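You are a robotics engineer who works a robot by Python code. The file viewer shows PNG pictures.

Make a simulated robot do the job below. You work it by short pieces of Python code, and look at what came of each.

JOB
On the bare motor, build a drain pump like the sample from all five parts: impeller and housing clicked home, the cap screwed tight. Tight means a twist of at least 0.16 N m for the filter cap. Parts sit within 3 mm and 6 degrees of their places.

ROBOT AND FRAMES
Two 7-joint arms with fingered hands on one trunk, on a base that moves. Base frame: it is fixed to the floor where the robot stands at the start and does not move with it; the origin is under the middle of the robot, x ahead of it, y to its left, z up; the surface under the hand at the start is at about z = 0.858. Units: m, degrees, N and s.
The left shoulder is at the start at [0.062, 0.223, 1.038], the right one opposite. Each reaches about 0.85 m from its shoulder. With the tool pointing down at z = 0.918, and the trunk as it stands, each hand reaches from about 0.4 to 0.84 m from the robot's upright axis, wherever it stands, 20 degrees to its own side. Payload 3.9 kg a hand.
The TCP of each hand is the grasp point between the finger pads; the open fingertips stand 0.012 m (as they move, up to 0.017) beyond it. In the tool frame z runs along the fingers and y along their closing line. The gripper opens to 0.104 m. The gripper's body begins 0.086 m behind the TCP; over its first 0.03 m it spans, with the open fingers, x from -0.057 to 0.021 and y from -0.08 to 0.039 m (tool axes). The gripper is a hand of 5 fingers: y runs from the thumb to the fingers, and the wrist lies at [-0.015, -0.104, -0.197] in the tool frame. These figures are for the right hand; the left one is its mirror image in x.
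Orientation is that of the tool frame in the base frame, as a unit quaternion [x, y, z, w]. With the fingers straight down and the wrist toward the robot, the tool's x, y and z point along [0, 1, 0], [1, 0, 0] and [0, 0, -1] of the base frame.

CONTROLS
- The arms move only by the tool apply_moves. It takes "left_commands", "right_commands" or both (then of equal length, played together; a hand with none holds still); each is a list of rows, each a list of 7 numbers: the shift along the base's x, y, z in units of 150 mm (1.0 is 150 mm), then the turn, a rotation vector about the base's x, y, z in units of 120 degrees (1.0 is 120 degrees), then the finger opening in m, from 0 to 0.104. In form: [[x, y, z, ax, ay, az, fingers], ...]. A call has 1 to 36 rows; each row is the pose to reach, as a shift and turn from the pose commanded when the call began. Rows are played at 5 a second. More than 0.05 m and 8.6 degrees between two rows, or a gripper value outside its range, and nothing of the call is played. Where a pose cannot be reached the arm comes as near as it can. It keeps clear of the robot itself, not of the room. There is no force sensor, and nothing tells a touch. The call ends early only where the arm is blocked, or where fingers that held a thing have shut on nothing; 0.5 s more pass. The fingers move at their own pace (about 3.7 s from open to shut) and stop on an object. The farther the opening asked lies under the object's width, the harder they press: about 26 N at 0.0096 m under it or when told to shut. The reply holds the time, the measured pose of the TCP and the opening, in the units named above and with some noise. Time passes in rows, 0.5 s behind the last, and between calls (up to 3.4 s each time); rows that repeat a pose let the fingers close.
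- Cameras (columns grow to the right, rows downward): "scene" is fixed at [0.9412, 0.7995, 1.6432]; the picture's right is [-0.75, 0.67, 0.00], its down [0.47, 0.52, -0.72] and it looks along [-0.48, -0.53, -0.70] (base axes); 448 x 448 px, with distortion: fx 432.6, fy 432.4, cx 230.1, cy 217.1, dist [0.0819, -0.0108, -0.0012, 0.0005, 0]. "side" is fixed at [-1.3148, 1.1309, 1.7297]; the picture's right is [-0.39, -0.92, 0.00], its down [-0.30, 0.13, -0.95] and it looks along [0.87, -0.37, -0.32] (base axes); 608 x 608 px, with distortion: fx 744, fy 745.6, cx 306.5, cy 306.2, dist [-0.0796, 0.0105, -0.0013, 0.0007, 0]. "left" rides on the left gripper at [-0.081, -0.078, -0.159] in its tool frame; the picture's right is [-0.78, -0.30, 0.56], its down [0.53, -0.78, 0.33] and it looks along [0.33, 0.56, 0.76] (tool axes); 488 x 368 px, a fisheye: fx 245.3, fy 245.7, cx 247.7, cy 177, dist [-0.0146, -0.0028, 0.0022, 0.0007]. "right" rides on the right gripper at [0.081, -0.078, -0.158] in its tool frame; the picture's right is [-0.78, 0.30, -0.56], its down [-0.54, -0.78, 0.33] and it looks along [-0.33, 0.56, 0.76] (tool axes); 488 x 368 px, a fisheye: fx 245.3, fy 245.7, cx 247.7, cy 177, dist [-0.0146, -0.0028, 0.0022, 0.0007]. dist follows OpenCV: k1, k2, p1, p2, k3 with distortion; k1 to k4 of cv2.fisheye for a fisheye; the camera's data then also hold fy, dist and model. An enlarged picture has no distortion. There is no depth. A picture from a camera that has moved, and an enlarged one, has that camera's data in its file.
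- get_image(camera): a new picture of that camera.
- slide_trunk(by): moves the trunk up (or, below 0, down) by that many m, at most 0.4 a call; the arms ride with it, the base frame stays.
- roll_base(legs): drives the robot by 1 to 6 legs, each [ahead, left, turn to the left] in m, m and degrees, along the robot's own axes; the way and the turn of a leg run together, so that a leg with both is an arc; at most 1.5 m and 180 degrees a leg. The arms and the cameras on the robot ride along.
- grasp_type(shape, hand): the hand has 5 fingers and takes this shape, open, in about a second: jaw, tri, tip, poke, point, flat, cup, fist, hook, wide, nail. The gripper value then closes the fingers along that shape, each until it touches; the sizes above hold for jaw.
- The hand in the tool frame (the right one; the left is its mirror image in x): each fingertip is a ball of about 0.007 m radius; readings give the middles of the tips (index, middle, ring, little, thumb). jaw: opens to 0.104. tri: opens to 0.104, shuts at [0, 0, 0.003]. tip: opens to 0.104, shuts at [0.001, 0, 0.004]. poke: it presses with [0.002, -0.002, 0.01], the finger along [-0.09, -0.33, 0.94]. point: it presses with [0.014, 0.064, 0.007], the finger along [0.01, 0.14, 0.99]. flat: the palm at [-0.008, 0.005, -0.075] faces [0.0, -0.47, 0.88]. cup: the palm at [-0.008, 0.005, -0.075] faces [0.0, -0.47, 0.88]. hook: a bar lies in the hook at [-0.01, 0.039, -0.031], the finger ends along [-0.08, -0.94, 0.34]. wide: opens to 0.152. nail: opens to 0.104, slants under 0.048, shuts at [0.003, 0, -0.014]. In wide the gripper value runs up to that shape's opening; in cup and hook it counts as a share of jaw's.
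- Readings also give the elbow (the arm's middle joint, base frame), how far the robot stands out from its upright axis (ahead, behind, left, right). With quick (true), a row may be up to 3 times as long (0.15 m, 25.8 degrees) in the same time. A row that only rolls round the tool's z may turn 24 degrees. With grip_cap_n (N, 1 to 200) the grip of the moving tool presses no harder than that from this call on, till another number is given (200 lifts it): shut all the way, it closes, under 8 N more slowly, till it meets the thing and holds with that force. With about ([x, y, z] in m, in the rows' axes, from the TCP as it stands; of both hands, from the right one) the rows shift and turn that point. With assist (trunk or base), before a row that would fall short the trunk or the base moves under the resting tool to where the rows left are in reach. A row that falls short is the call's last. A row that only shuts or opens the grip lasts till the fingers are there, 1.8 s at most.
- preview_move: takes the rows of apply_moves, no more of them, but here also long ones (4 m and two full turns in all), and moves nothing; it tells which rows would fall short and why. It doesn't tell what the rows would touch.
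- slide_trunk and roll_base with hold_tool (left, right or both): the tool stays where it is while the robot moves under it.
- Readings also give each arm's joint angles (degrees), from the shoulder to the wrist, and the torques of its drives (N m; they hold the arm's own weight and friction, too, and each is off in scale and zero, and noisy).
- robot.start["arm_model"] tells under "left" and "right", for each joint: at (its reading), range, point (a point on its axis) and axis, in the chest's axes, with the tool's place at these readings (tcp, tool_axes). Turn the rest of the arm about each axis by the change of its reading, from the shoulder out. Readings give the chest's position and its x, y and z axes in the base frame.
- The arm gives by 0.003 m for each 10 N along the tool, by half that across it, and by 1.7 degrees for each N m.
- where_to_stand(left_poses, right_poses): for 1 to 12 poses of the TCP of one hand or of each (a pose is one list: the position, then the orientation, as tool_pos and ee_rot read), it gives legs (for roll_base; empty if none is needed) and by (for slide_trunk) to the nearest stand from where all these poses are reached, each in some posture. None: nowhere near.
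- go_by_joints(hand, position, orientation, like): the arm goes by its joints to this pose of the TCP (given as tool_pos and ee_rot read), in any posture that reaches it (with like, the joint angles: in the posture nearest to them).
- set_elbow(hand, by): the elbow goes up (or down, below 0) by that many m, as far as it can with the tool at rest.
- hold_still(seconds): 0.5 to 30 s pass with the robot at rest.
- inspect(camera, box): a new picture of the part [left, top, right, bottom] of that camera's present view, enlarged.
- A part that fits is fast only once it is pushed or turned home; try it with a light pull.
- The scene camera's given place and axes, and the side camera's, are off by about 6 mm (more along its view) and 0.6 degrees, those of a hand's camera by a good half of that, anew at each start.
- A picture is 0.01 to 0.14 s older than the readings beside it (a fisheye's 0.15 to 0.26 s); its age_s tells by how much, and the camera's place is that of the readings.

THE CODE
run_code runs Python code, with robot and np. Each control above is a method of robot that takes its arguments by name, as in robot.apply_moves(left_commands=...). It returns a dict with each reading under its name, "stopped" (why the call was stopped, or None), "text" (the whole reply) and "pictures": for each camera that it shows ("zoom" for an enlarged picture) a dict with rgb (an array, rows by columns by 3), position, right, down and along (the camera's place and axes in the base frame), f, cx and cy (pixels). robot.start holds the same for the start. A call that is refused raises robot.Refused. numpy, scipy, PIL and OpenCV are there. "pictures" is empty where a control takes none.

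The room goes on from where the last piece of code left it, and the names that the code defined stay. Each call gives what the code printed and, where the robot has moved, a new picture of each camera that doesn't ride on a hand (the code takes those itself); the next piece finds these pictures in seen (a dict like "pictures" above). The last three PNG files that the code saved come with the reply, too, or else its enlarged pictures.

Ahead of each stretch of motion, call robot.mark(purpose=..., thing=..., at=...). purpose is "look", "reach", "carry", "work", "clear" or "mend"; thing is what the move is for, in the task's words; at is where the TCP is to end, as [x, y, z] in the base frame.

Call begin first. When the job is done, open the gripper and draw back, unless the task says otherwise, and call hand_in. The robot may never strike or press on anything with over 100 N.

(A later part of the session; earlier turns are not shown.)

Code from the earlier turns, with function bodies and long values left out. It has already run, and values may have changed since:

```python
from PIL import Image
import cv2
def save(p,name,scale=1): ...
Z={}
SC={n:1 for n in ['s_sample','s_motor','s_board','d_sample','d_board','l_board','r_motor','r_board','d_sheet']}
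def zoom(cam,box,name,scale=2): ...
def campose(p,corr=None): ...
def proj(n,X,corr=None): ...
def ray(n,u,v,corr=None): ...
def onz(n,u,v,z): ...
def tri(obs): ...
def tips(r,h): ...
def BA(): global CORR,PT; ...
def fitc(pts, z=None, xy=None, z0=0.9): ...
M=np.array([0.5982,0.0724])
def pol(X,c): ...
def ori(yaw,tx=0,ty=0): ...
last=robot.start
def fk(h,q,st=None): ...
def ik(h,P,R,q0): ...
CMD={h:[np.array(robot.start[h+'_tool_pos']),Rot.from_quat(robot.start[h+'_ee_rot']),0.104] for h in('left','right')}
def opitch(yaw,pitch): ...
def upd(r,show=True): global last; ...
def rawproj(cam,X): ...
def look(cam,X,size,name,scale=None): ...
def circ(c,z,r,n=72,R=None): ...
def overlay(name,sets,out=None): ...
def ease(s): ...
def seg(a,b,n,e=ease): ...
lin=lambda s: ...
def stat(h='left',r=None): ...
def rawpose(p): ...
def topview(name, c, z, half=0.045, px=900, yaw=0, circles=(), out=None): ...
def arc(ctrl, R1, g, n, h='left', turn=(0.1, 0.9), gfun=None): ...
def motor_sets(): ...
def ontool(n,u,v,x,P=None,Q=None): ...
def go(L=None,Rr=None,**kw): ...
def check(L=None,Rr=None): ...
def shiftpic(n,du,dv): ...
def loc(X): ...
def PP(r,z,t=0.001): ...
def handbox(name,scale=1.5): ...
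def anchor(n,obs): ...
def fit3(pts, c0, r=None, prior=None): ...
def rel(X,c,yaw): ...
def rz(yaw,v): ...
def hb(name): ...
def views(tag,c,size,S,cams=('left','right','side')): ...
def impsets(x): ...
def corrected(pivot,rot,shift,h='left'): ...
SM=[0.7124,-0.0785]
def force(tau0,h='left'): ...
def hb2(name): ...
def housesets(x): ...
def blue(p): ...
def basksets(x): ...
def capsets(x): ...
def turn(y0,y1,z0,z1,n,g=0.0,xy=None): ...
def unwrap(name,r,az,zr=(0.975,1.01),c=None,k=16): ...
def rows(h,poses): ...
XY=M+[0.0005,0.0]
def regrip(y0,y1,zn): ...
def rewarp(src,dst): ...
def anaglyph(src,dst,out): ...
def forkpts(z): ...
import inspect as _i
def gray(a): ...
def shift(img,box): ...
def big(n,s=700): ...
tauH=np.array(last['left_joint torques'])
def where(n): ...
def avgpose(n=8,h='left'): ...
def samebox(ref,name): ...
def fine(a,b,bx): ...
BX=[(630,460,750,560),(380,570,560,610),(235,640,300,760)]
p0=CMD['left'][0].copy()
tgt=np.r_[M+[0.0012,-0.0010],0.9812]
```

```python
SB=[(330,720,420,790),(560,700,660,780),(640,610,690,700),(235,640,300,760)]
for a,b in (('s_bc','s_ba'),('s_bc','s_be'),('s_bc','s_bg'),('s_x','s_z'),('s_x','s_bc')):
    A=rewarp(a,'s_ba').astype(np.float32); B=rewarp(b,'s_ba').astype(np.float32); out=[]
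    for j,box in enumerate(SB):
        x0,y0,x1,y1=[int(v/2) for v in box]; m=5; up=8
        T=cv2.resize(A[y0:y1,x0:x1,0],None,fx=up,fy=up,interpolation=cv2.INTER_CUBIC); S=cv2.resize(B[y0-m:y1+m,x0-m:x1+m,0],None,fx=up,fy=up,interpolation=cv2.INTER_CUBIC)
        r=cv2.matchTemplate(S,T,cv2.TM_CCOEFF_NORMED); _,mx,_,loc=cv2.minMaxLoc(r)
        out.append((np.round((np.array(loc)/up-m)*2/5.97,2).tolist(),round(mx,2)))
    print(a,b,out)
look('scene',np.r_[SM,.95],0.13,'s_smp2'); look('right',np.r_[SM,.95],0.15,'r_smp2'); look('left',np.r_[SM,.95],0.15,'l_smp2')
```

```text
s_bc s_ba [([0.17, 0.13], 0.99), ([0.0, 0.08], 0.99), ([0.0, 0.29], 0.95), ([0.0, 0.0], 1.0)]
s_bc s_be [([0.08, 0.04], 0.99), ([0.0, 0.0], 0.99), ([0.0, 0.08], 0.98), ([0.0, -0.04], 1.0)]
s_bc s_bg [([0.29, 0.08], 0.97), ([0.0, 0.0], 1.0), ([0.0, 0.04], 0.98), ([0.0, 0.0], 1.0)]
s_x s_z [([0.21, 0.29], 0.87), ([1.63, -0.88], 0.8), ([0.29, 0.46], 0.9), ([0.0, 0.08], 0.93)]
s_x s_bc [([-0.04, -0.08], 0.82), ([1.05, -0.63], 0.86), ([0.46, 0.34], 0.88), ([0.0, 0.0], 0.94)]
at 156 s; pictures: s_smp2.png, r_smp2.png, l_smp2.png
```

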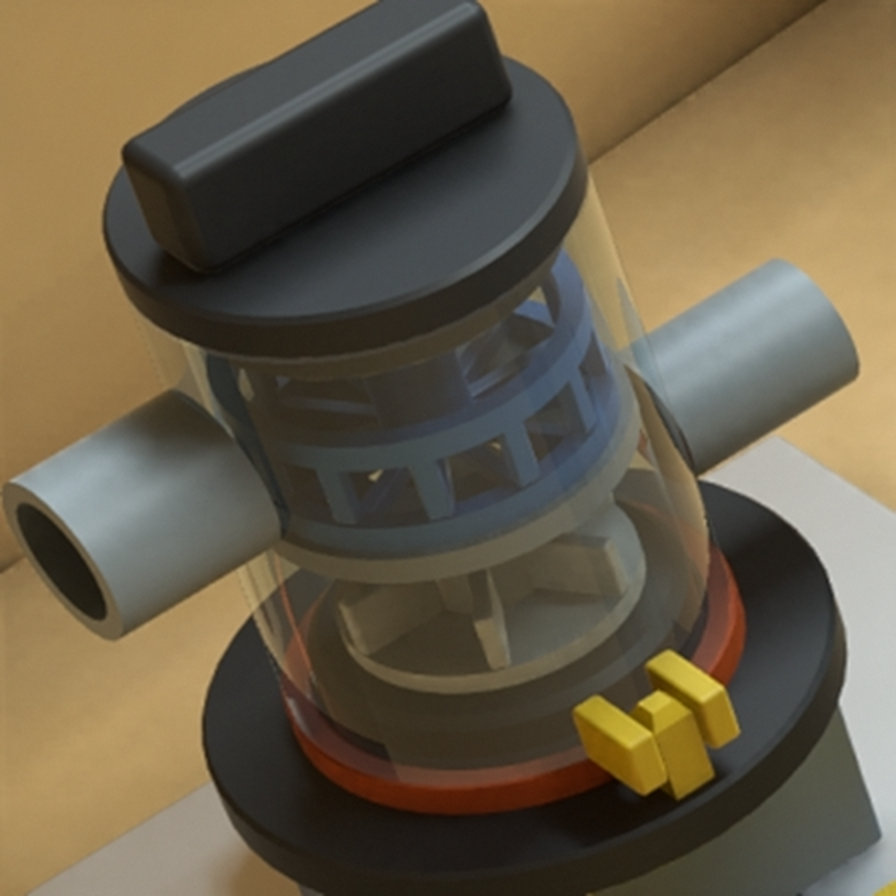

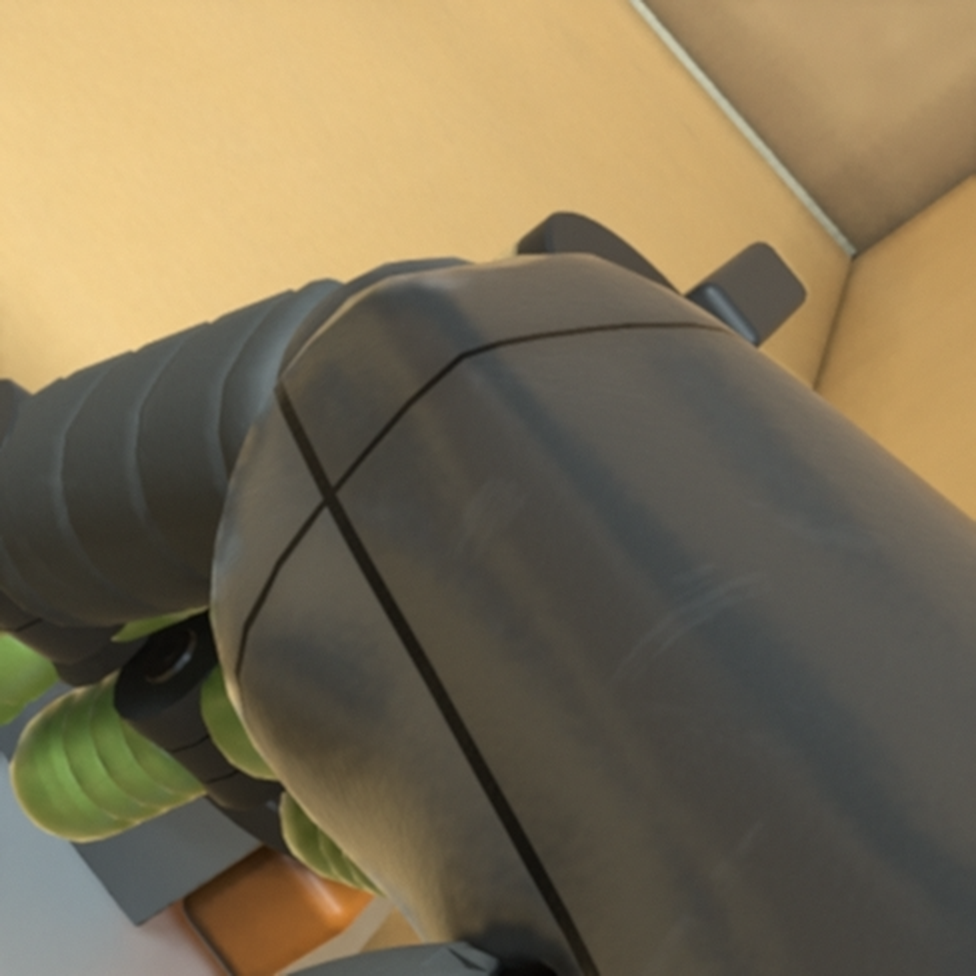

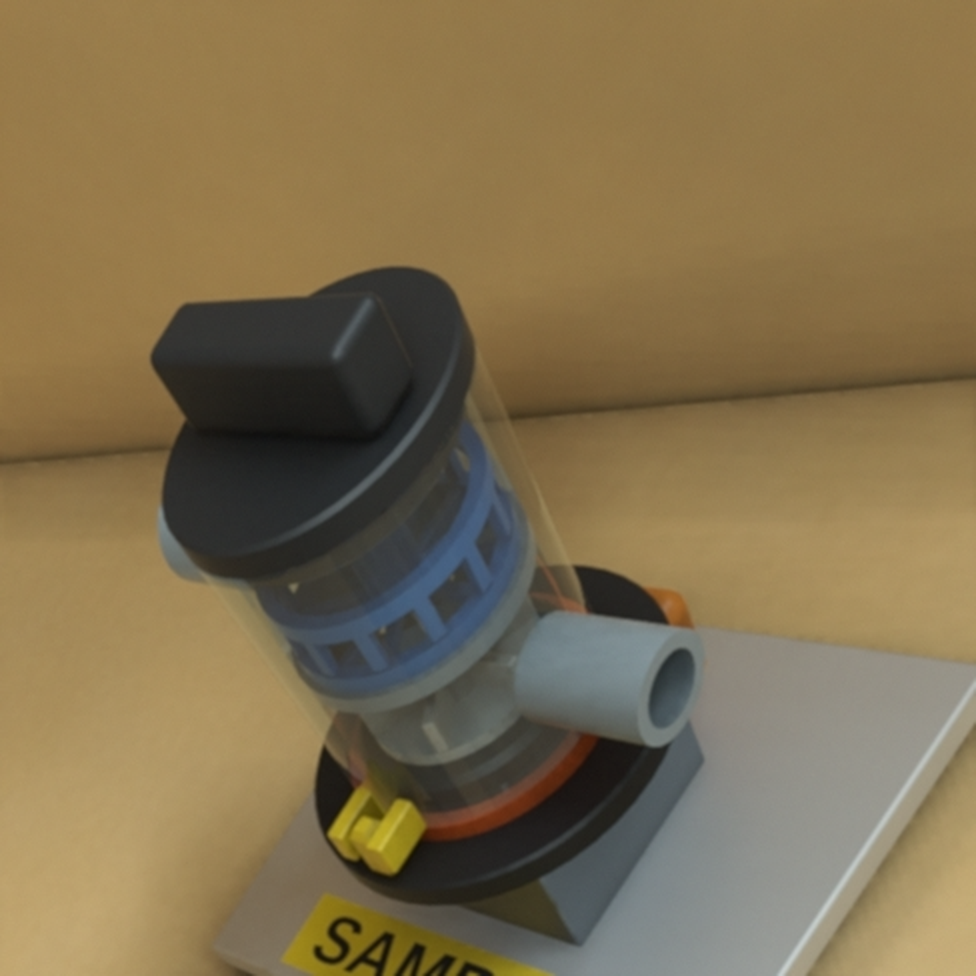

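```python
cp=np.array(Z['s_ba']['position'])
def strip(n,c,r,zr,daz=(-14,6),k=20):
    az=np.degrees(np.arctan2(cp[1]-c[1],cp[0]-c[0]))
    A,Zz=np.meshgrid(np.radians(np.linspace(az+daz[0],az+daz[1],150)),np.arange(zr[1],zr[0],-0.001/k))
    X=np.c_[(c[0]+r*np.cos(A)).ravel(),(c[1]+r*np.sin(A)).ravel(),Zz.ravel()]
    uv=((proj(n,X)+0.5)/SC[n]-0.5).astype(np.float32)
    return cv2.remap(np.asarray(Z[n]['rgb']).astype(np.float32),uv[:,0].reshape(A.shape),uv[:,1].reshape(A.shape),cv2.INTER_CUBIC),Zz[:,0]
from scipy.ndimage import gaussian_filter1d
from scipy.signal import find_peaks
cols=[]
for n,c in (('s_smp2',SM),('s_bc',M),('s_az',M),('s_z',M),('s_be',M),('s_ba',M),('s_av',M),('s_bg',M)):
    im,zz=strip(n,c,0.0275,(0.885,0.958),k=14)
    pr=im.mean(1); g=np.linalg.norm(gaussian_filter1d(pr,2,axis=0,order=1),axis=1)
    pk,_=find_peaks(g,height=0.8)
    print(n,np.round(zz[pk]*1000,1))
    t=(255*(np.clip(im,0,255)/255.)**0.5).astype(np.uint8).copy(); cv2.putText(t,n,(3,20),0,0.7,(255,255,255),2); cols.append(t)
Image.fromarray(np.hstack(cols)).save('t1.png')
ns=['r_y','r_z','r_aa','r_bd','r_be','r_bg','r_az','r_ba']
ts=[]
for n in ns:
    u,v=proj(n,PT['lug'])[0]; u=(u+.5)/SC[n]; v=(v+.5)/SC[n]; s=Z[n]['f']/Z['r_be']['f']*55
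    A=np.array([[220/s,0,220-220/s*u],[0,220/s,220-220/s*v]]); t=cv2.warpAffine(np.asarray(Z[n]['rgb']).astype(np.uint8),A,(440,440),flags=cv2.INTER_CUBIC); cv2.putText(t,n,(3,20),0,0.7,(255,255,255),2); ts.append(t)
Image.fromarray(np.vstack([np.hstack(ts[:4]),np.hstack(ts[4:])])).save('t2.png')
```

```text
s_smp2 [954.3 950.2 942.  933.  930.1 923.5 916.6 914.1 908.9 899.6 897.9 892.1 891.5 890.8 889. ]
s_bc [956.6 954.6 950.5 933.4 930.2 915.9 913.9 912.3 907.8 897.1 889.1]
s_az [956.  954.1 950.  933.4 930.2 915.9 913.5 912.2 907.7 897.1 889.1]
s_z [953.7 949.8 944.4 933.4 930.2 915.6 913.1 911.9 907.4 904.9 897.  889. ]
s_be [955.8 953.9 949.7 933.4 930.2 915.9 913.1 907.8 897.1 889.1]
s_ba [955.1 953.1 949.  933.4 930.2 915.9 912.3 907.7 897.1 889.1]
s_av [955.1 953.1 948.9 933.4 930.2 915.9 912.3 907.7 897.1 889.1]
s_bg [957.4 955.5 951.4 933.4 930.2 915.9 915.  912.3 907.8 897.1 889.1]
at 156 s; pictures: t1.png, t2.png
```

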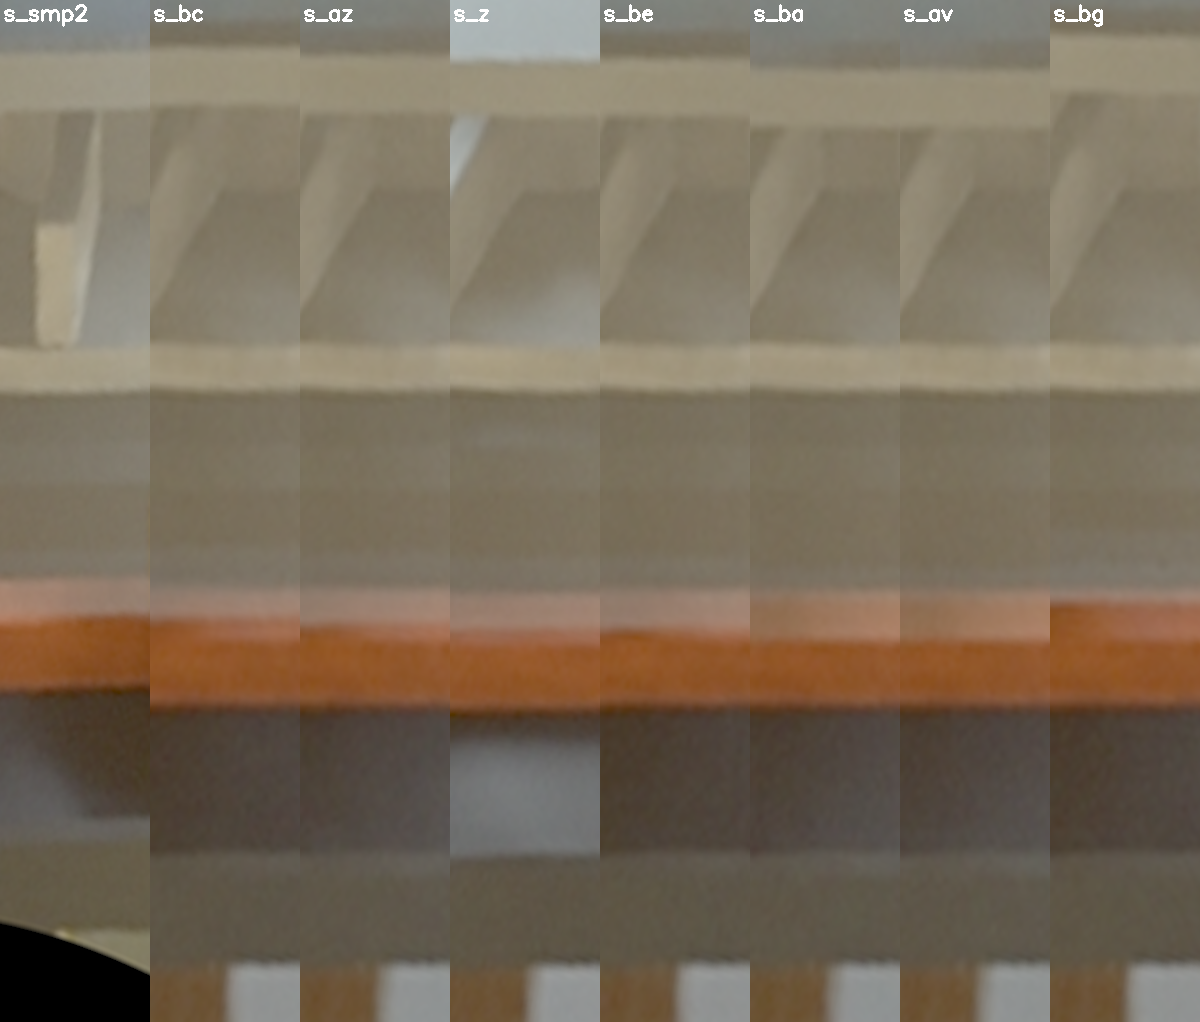

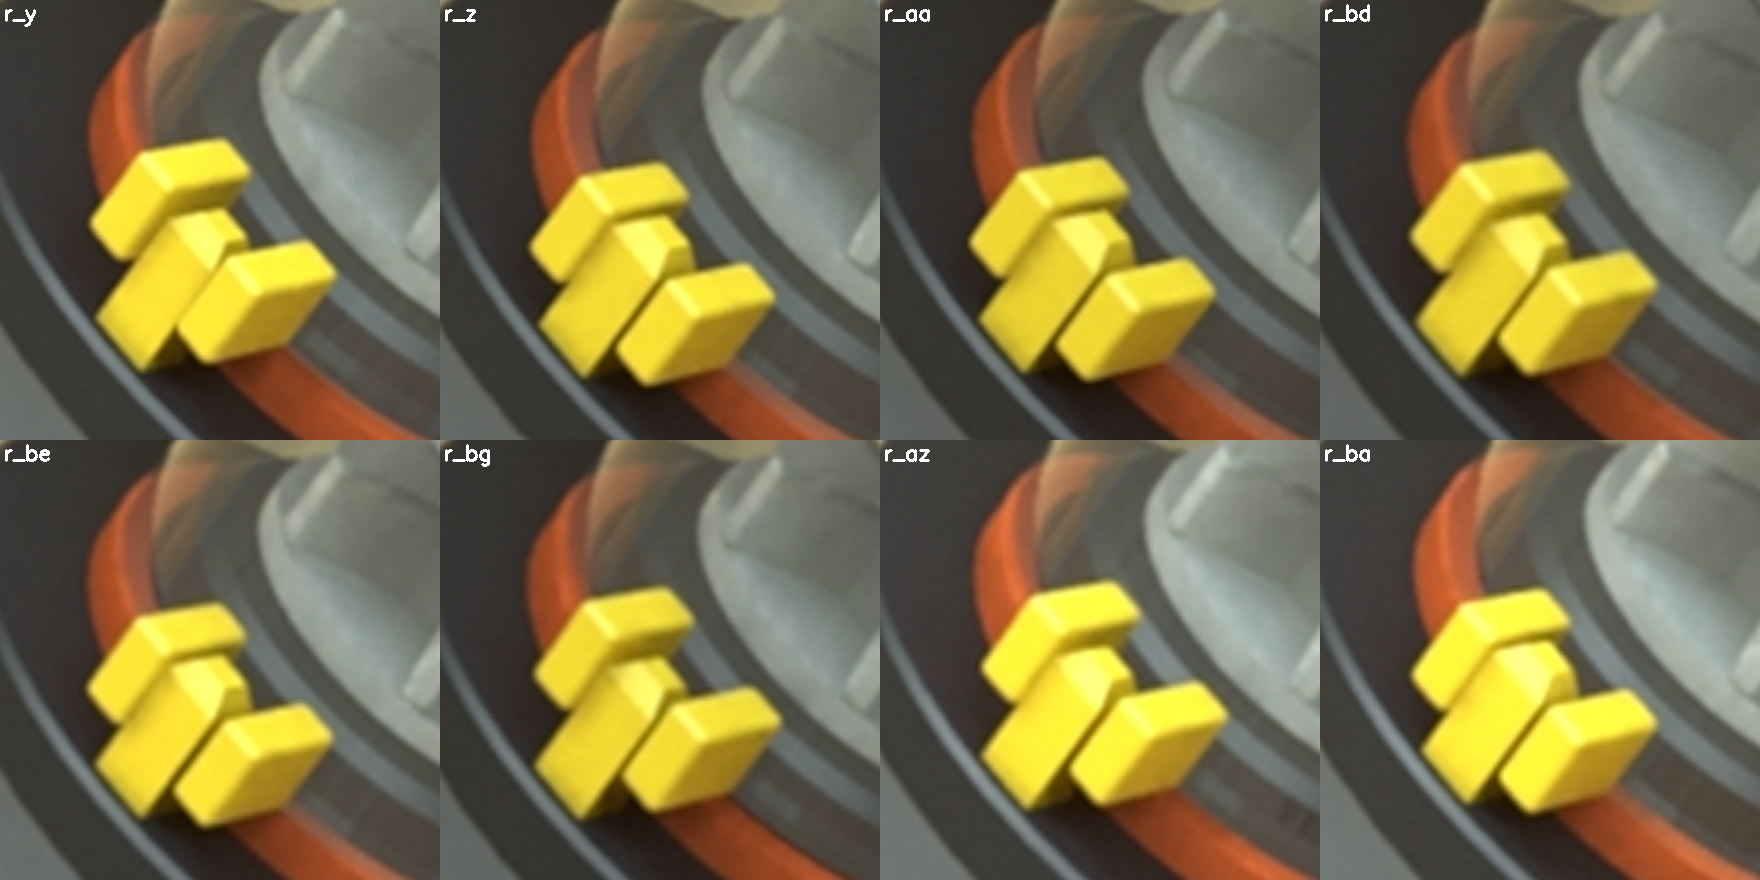

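```python
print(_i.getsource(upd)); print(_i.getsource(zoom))
print({k:np.round(v,4).tolist() for k,v in PT.items()})
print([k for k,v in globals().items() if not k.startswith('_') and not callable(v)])
for n in ('l_x','l_y','l_bd','l_be','l_bg'): print(n,np.round(Z[n]['position'],4))
HB=[(620,190,715,275),(20,300,120,385),(110,420,205,495)]
for a,b in (('s_y','s_z'),('s_y','s_aa'),('s_z','s_aa'),('s_bd','s_be'),('s_be','s_bf'),('s_bd','s_bg')): fine(a,b,HB)
```

```text
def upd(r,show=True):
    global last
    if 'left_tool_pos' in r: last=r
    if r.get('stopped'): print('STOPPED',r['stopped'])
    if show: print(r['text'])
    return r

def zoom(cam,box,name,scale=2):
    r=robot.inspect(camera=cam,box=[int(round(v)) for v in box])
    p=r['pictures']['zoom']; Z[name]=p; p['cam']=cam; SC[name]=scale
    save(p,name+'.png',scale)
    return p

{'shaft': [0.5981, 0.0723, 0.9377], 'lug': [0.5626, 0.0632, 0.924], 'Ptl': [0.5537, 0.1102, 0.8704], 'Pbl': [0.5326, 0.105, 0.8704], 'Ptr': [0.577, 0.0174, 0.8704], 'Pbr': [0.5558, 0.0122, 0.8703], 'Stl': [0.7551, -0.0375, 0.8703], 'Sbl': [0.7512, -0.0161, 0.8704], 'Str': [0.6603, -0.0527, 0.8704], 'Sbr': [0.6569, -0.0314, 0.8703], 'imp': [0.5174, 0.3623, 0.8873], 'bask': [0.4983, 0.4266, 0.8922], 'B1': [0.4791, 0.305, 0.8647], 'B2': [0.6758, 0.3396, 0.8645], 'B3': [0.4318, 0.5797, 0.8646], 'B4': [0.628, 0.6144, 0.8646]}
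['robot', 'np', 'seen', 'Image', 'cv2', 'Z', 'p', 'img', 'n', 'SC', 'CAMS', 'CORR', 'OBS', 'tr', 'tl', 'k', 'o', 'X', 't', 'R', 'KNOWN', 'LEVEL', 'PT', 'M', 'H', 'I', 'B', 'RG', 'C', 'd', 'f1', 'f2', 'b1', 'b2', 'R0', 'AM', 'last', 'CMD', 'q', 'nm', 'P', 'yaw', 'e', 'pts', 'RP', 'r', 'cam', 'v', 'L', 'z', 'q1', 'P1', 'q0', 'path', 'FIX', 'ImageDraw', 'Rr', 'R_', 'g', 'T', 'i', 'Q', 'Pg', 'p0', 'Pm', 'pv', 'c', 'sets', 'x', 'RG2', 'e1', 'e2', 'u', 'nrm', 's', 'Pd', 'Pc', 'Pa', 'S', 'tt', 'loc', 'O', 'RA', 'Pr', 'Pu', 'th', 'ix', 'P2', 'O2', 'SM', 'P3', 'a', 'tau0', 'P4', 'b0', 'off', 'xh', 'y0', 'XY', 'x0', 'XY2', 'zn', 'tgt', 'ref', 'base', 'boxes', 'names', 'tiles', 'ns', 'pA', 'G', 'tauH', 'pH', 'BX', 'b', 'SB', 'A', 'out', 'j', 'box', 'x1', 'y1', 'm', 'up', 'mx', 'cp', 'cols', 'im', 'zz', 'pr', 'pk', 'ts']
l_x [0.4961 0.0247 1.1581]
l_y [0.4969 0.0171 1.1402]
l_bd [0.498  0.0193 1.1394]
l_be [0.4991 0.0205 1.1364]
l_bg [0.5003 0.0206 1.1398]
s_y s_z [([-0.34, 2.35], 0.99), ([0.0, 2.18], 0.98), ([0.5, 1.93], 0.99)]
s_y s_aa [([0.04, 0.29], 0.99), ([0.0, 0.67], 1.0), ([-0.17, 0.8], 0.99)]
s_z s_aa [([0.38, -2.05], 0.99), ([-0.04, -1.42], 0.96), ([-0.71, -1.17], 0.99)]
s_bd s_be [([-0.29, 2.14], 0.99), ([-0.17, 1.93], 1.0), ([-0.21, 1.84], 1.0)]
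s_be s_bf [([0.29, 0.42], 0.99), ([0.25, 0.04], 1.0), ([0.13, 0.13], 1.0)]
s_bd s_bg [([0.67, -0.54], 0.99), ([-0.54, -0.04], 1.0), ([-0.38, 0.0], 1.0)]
at 156 s; pictures: none, as the robot has not moved
```

```python
p0=CMD['left'][0].copy(); O=ori(-18)
pu=np.r_[M+[0.0018,-0.0016],0.995]; pc=np.r_[M+[0.0016,-0.0014],0.981]; tgt=np.r_[M+[0.0002,-0.0008],0.960]
robot.mark(purpose='work',thing='housing',at=tgt.tolist())
L=seg((p0,O,0.0),(pu,O,0.0),4)+seg((pu,O,0.0),(pc,O,0.0),4)+seg((pc,O,0.0),(tgt,O,0.0),7)
go(L,grip_cap_n=24)
force(tauH)
views('bh',np.r_[M,.96],0.15,[],cams=('scene','right','left')); where('s_bh'); fine('s_be','s_bh',BX); fine('s_z','s_bh',BX); fine('s_bd','s_bh',HB)
```

```text
** left joints allow a turn about the tool's z of [110.0, -120.0]
t 159.6 left pos [0.599  0.0718 0.9776] err mm [ 0.6  0.2 17.6] rot err [-0.29 -0.78 -0.23] grip 0.0469
 tips tool [[-0.0083, 0.0318, 0.0037], [0.0089, 0.0319, 0.0038], [0.0012, -0.034, 0.0019]]
 tips base [[0.6267, 0.054, 0.9744], [0.6321, 0.0703, 0.9743], [0.5671, 0.0836, 0.9752]]
 q [127.2, 29.7, -103.7, 90.6, 86.6, -61.9, 46.7] tau [2.2, -4.43, -2.17, 1.07, 1.01, -1.09, -0.03]
force by hand [  1.3  -2.6 -26.9] dtau [-14.55  -2.87  -9.52   4.64   1.49  -1.65  -0.14]
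s_bh [(array([0.08, 0.08]), 0.91), (array([4.69, 2.68]), 0.44), (array([0.  , 0.08]), 1.0)]
s_be s_bh [([-0.13, 0.08], 0.99), ([0.0, 0.0], 0.98), ([0.0, 0.0], 1.0)]
s_z s_bh [([0.04, 0.0], 0.96), ([-0.04, -0.17], 0.88), ([0.0, -0.04], 1.0)]
s_bd s_bh [([-0.08, 2.68], 0.94), ([0.84, 1.97], 0.99), ([0.38, 2.14], 1.0)]
at 160 s; pictures: scene, side, s_bh.png, r_bh.png, l_bh.png
```

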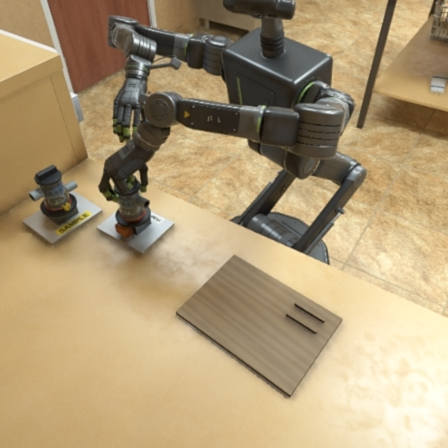

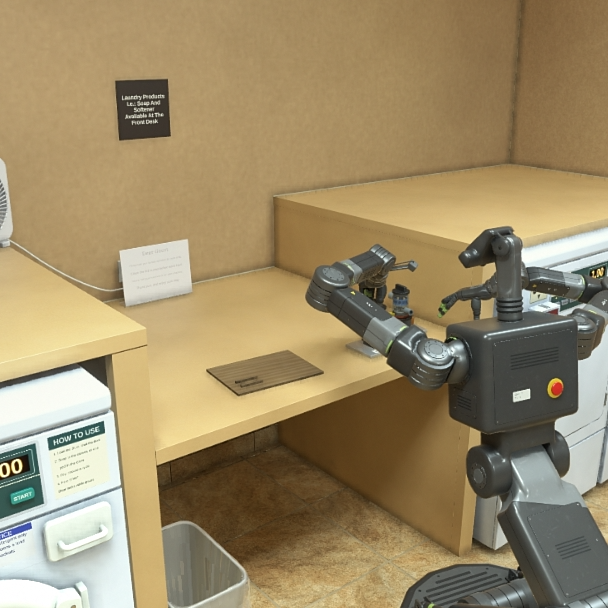

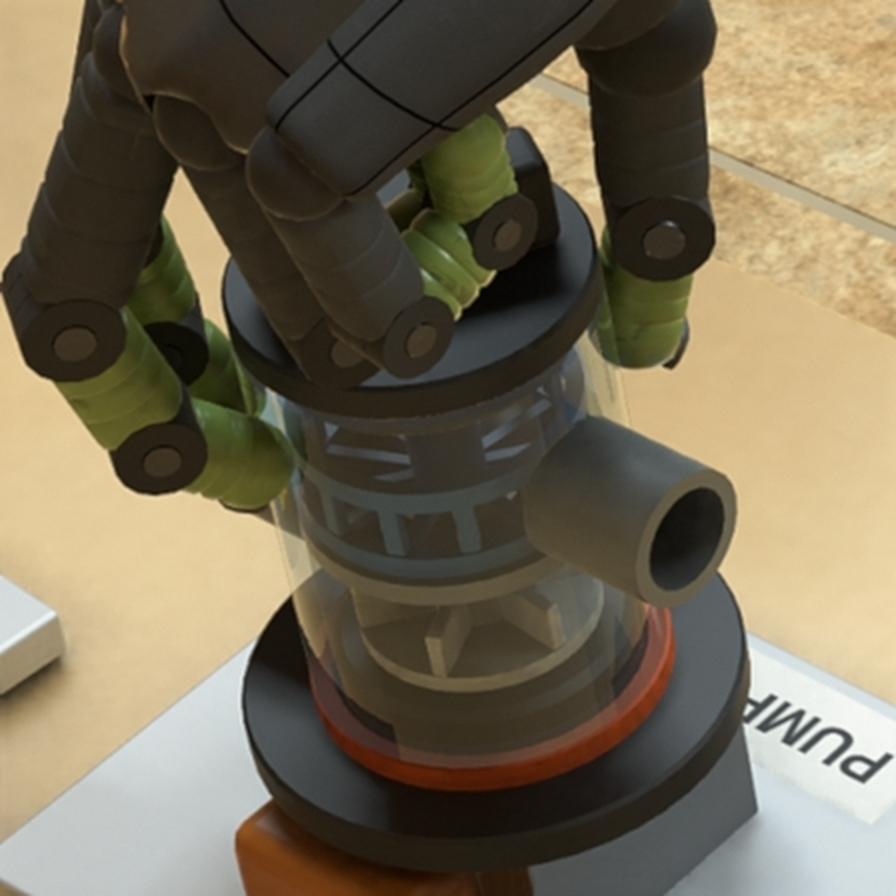

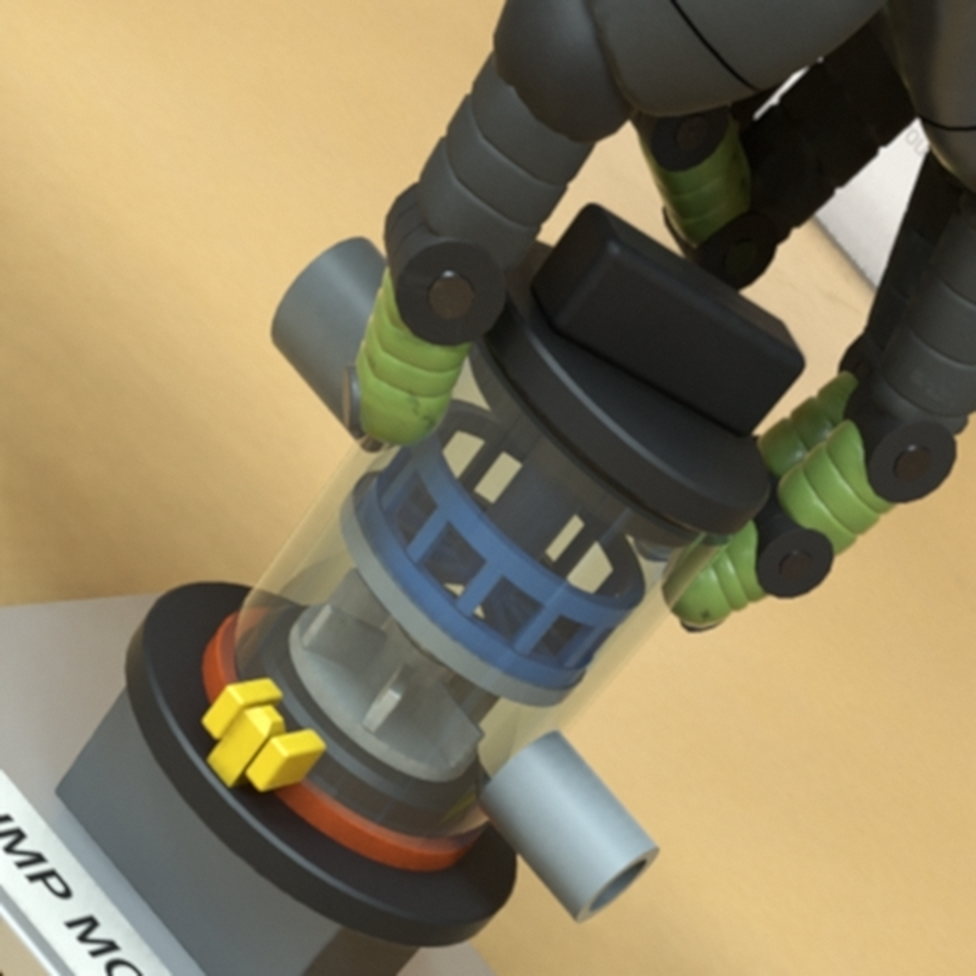

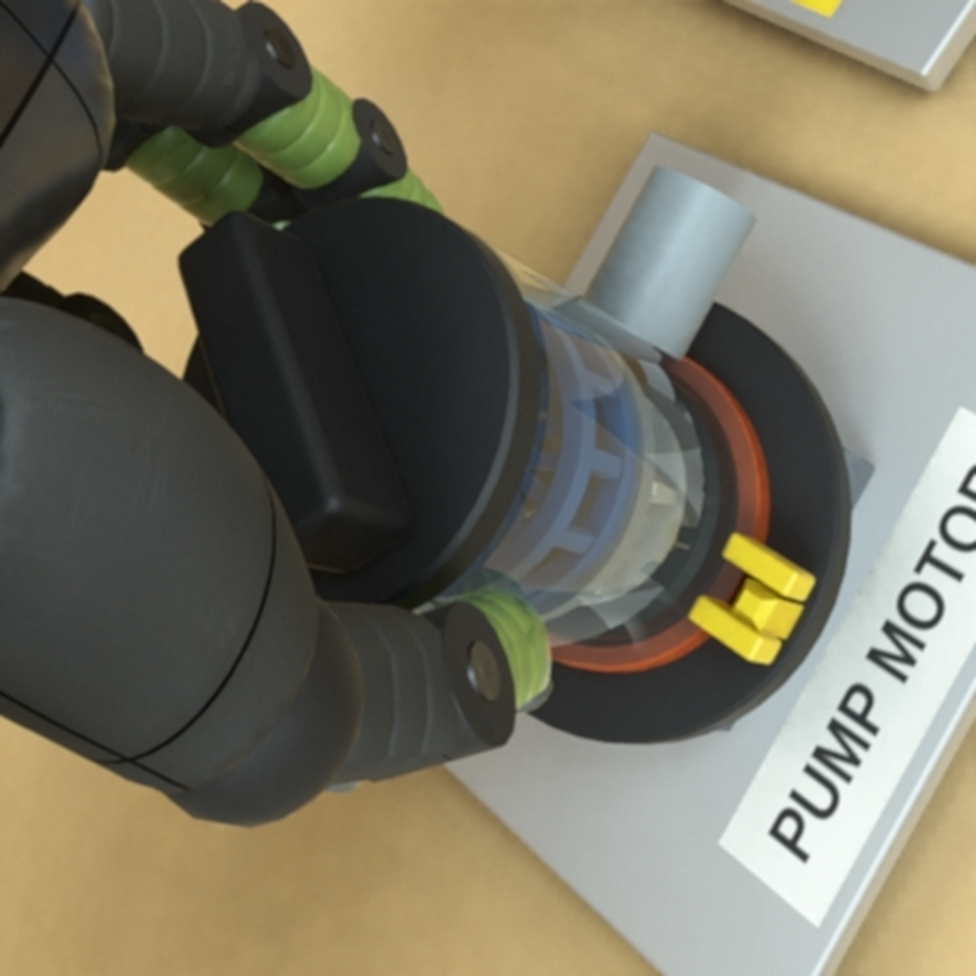

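```python
p0=CMD['left'][0].copy(); tgt=np.r_[M+[0.0018,-0.0016],0.9792]
robot.mark(purpose='work',thing='housing',at=tgt.tolist())
go(seg((p0,O,0.0),(tgt,O,0.0),7))
force(tauH)
views('bi',np.r_[M,.96],0.15,[],cams=('scene',)); where('s_bi'); fine('s_bh','s_bi',BX); fine('s_bd','s_bi',HB)
```

```text
** left joints allow a turn about the tool's z of [100.0, -120.0]
t 161.2 left pos [0.5999 0.0728 0.9806] err mm [-0.1  2.   1.4] rot err [ 0.05  0.32 -0.39] grip 0.0458
 tips tool [[-0.0087, 0.0309, 0.0032], [0.0088, 0.0311, 0.0033], [0.0012, -0.034, 0.0019]]
 tips base [[0.6265, 0.0548, 0.9772], [0.6322, 0.0713, 0.9771], [0.568, 0.0847, 0.9789]]
 q [127.3, 29.3, -103.0, 89.9, 87.7, -63.3, 45.8] tau [19.34, -0.89, 8.24, -4.25, -0.8, 0.84, 0.13]
force by hand [0.5 0.5 3.6] dtau [ 2.59  0.67  0.89 -0.68 -0.32  0.28  0.02]
s_bi [(array([0.08, 0.08]), 0.92), (array([4.69, 2.51]), 0.46), (array([0.  , 0.08]), 1.0)]
s_bh s_bi [([0.0, 0.0], 1.0), ([0.0, 0.0], 0.98), ([0.0, 0.0], 1.0)]
s_bd s_bi [([-1.26, 1.13], 0.98), ([-0.34, 1.63], 0.99), ([-0.04, 1.47], 1.0)]
at 161 s; pictures: scene, side, s_bi.png
```

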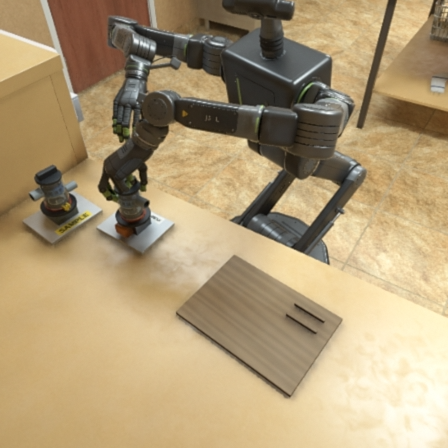

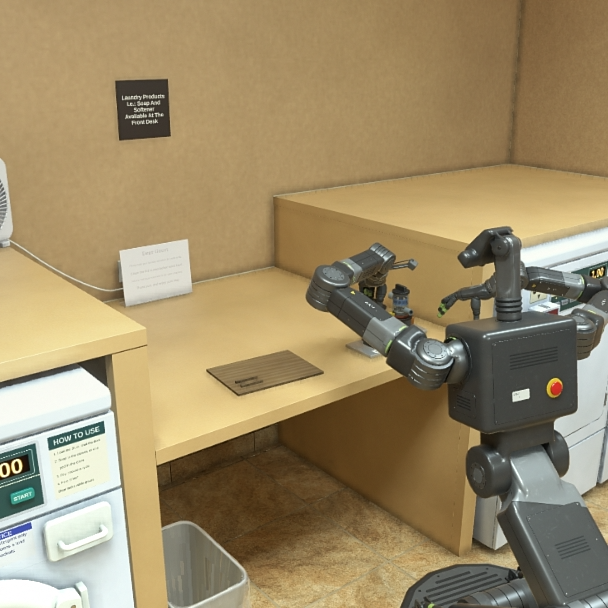

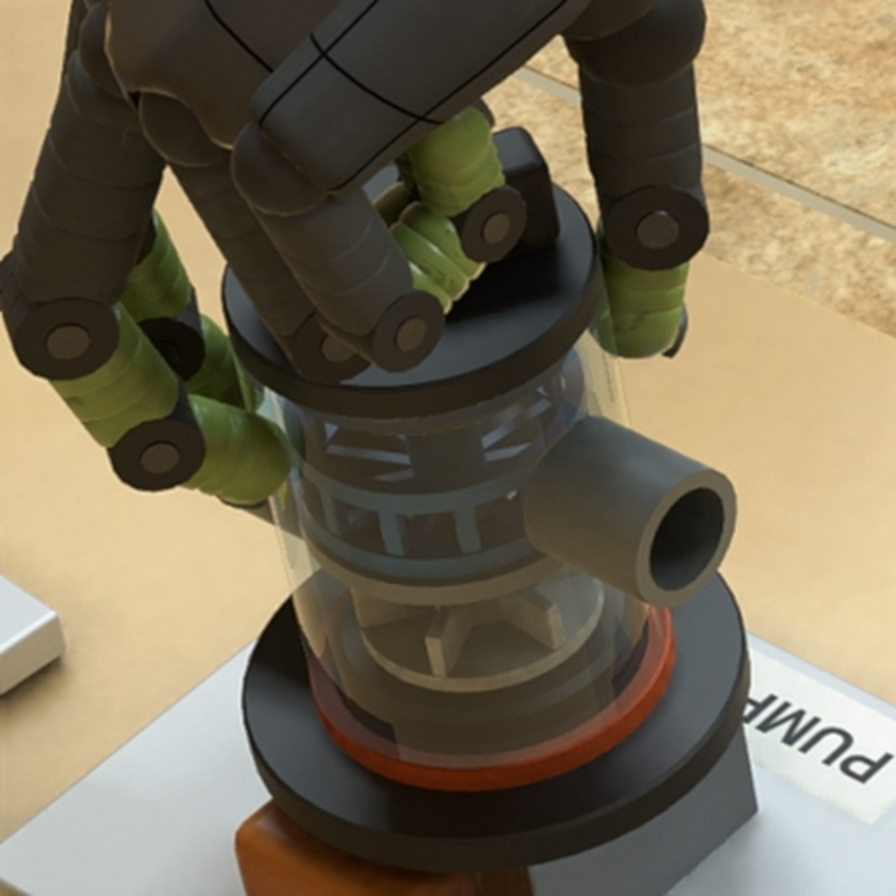

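```python
p0=CMD['left'][0].copy(); tgt=np.r_[M+[0.0016,-0.0016],0.9820]
robot.mark(purpose='work',thing='housing',at=tgt.tolist())
go(seg((p0,O,0.0),(tgt,O,0.0),3))
force(tauH)
views('bj',np.r_[M,.96],0.15,[],cams=('scene','left')); where('s_bj'); fine('s_bh','s_bj',BX); fine('s_bi','s_bj',HB)
```

```text
** left joints allow a turn about the tool's z of [100.0, -120.0]
t 161.9 left pos [0.5997 0.073  0.9811] err mm [-0.1  2.2 -0.9] rot err [ 0.05  0.32 -0.39] grip 0.0456
 tips tool [[-0.0087, 0.032, 0.0044], [0.009, 0.032, 0.0038], [0.0, -0.034, 0.0027]]
 tips base [[0.6273, 0.0547, 0.9765], [0.6329, 0.0714, 0.9771], [0.5674, 0.0837, 0.9786]]
 q [127.4, 29.6, -103.0, 90.3, 87.6, -63.3, 45.9] tau [22.09, 0.31, 9.73, -4.33, -1.14, 0.99, 0.2]
force by hand [-0.2  1.4  8.4] dtau [ 5.34  1.87  2.38 -0.76 -0.66  0.43  0.09]
s_bj [(array([0.08, 0.08]), 0.92), (array([4.69, 2.43]), 0.47), (array([0.  , 0.08]), 1.0)]
s_bh s_bj [([0.0, 0.0], 1.0), ([0.0, 0.0], 0.98), ([0.0, 0.0], 1.0)]
s_bi s_bj [([0.0, -0.34], 1.0), ([0.08, -0.46], 1.0), ([0.0, -0.38], 1.0)]
at 162 s; pictures: scene, side, s_bj.png, l_bj.png
```

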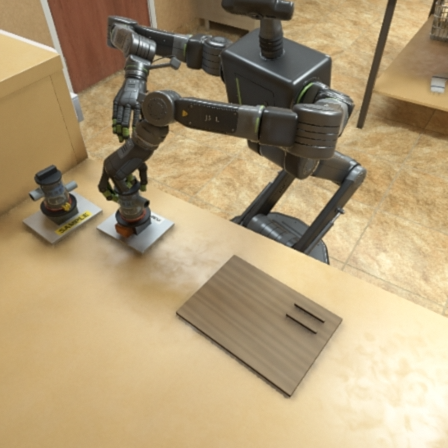

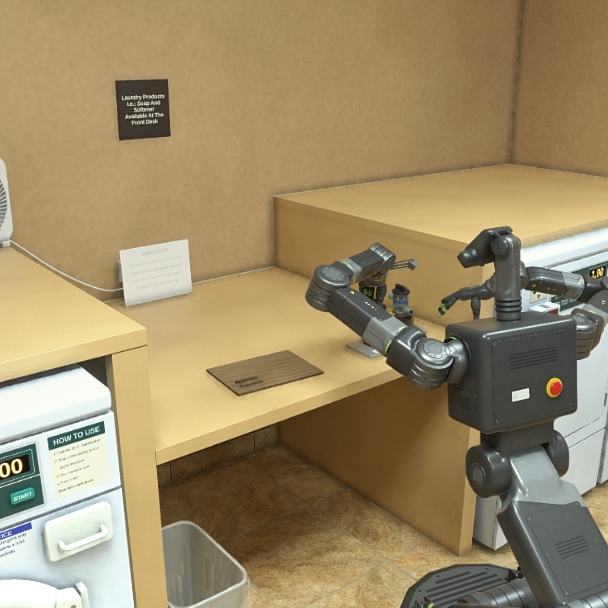

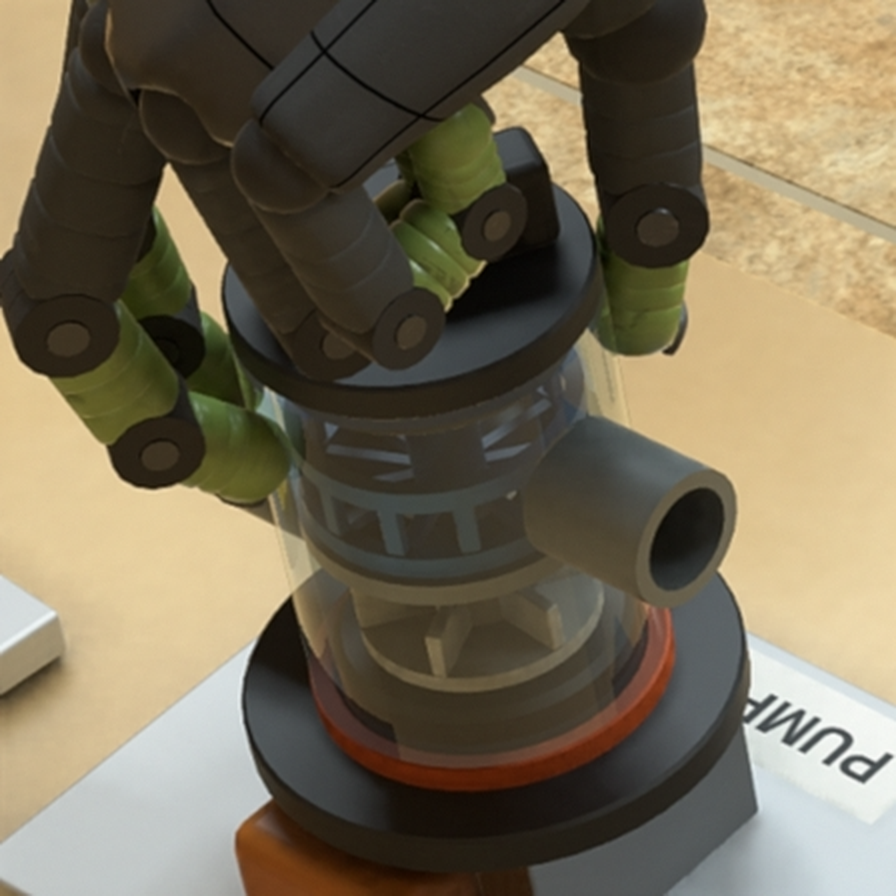

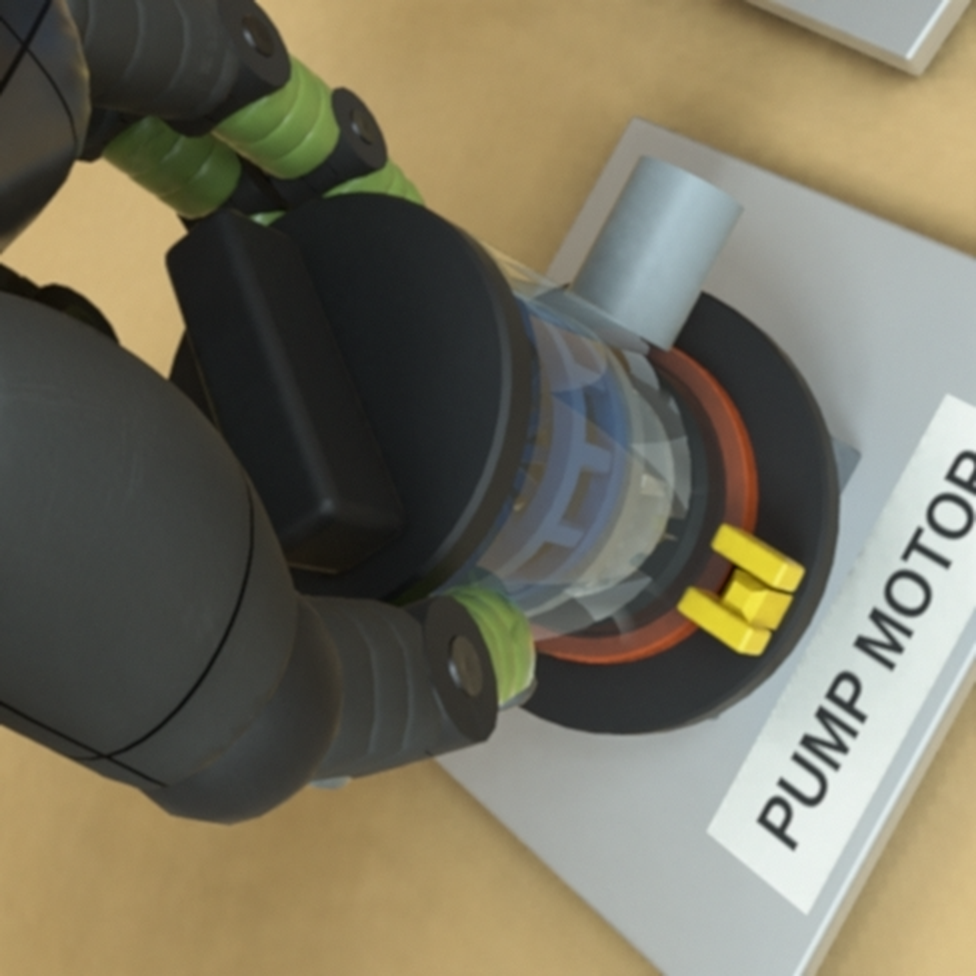

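```python
p0=CMD['left'][0].copy(); G=0.074
pn=np.r_[M+[0.0010,-0.0012],0.9785]
tgt=np.r_[XY,1.0115]
robot.mark(purpose='reach',thing='filter cap',at=tgt.tolist())
L=[(pn,O,0.0),(pn,O,G)]
n=14
for i in range(1,n+1):
    s=ease(i/n); zs=ease(min(1,i/7))
    L.append((np.r_[pn[:2]+(XY-pn[:2])*s,pn[2]+(1.020-pn[2])*zs],ori(-18+99.6*ease(max(0,(i-1)/(n-1)))),G if i<9 else 0.022))
L+=seg(L[-1],(tgt,ori(81.6),0.022),4)
check(L); go(L,grip_cap_n=6)
tauC=np.array(last['left_joint torques'])
views('bk',np.r_[M,.96],0.15,[],cams=('scene','right')); where('s_bk'); fine('s_am','s_bk',BX); hb('hb_bk');
```

```text
Traceback (most recent call last):
  File "code108", line 11, in <module>
    check(L); go(L,grip_cap_n=6)
              ~~^^^^^^^^^^^^^^^^
  File "code29", line 7, in go
    r=robot.apply_moves(**a,**kw); upd(r,False)
Refused: row 7 steps farther than a row can; nothing moved
at 162 s; pictures: scene, side
```

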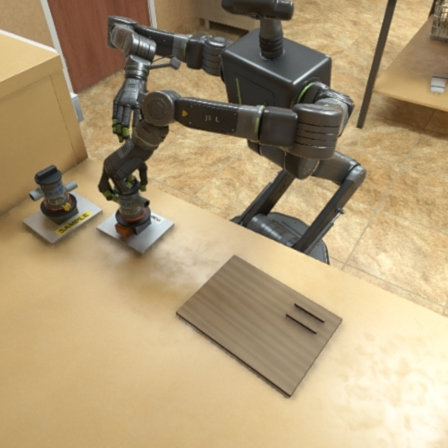

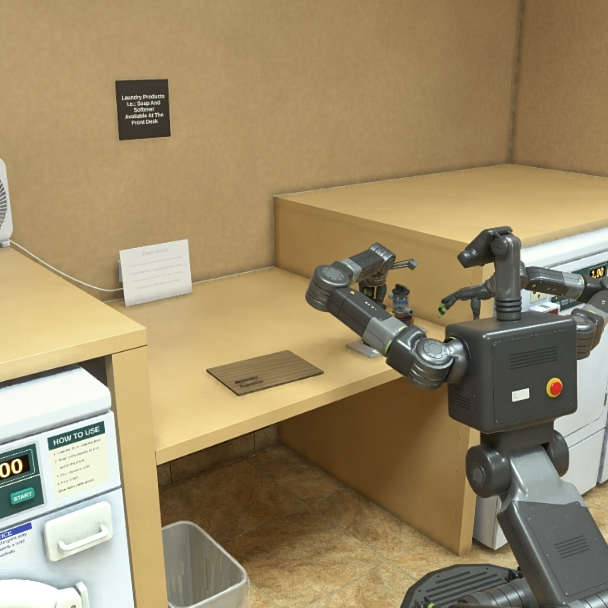

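```python
L=[(pn,O,0.0),(pn,O,G)]
st=np.array([0,2,5,8,8.4,8.4,8.4,8.4,8.4,8.4,8.4,8.4,8.4,6,3]); st*=99.6/st.sum(); ys=-18+np.cumsum(st); n=len(st)
for i in range(1,n+1):
    s=ease(i/n); zs=ease(min(1,i/7))
    L.append((np.r_[pn[:2]+(XY-pn[:2])*s,pn[2]+(1.020-pn[2])*zs],ori(ys[i-1]),G if i<10 else 0.022))
L+=seg(L[-1],(tgt,ori(81.6),0.022),4)
robot.mark(purpose='reach',thing='filter cap',at=tgt.tolist())
check(L); go(L,grip_cap_n=6)
tauC=np.array(last['left_joint torques'])
views('bk',np.r_[M,.96],0.15,[],cams=('scene','right')); where('s_bk'); fine('s_am','s_bk',BX); hb('hb_bk');
print([k for k in Z if k.startswith('h')])
```

```text
** left joints allow a turn about the tool's z of [200.0, -10.0]
t 168.1 left pos [0.5981 0.0735 1.0106] err mm [-0.6  1.1 -0.9] rot err [0.12 0.11 0.14] grip 0.0226
 tips tool [[-0.009, 0.0179, 0.0035], [0.0083, 0.0177, 0.0041], [0.0009, -0.0189, 0.0022]]
 tips base [[0.6096, 0.0899, 1.0071], [0.5924, 0.0922, 1.0066], [0.5945, 0.0549, 1.0084]]
 q [129.1, -2.7, -111.6, 50.4, 95.5, -114.6, 122.6] tau [18.53, 2.38, 3.98, -3.7, -0.62, -0.32, 0.16]
s_bk [(array([0.08, 0.08]), 0.99), (array([0., 0.]), 0.99), (array([0.  , 0.08]), 1.0)]
s_am s_bk [([0.08, 0.04], 0.99), ([0.08, 0.08], 0.91), ([0.04, 0.08], 1.0)]
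['hb_bk']
at 168 s; pictures: scene, side, s_bk.png, r_bk.png, hb_bk.png
```

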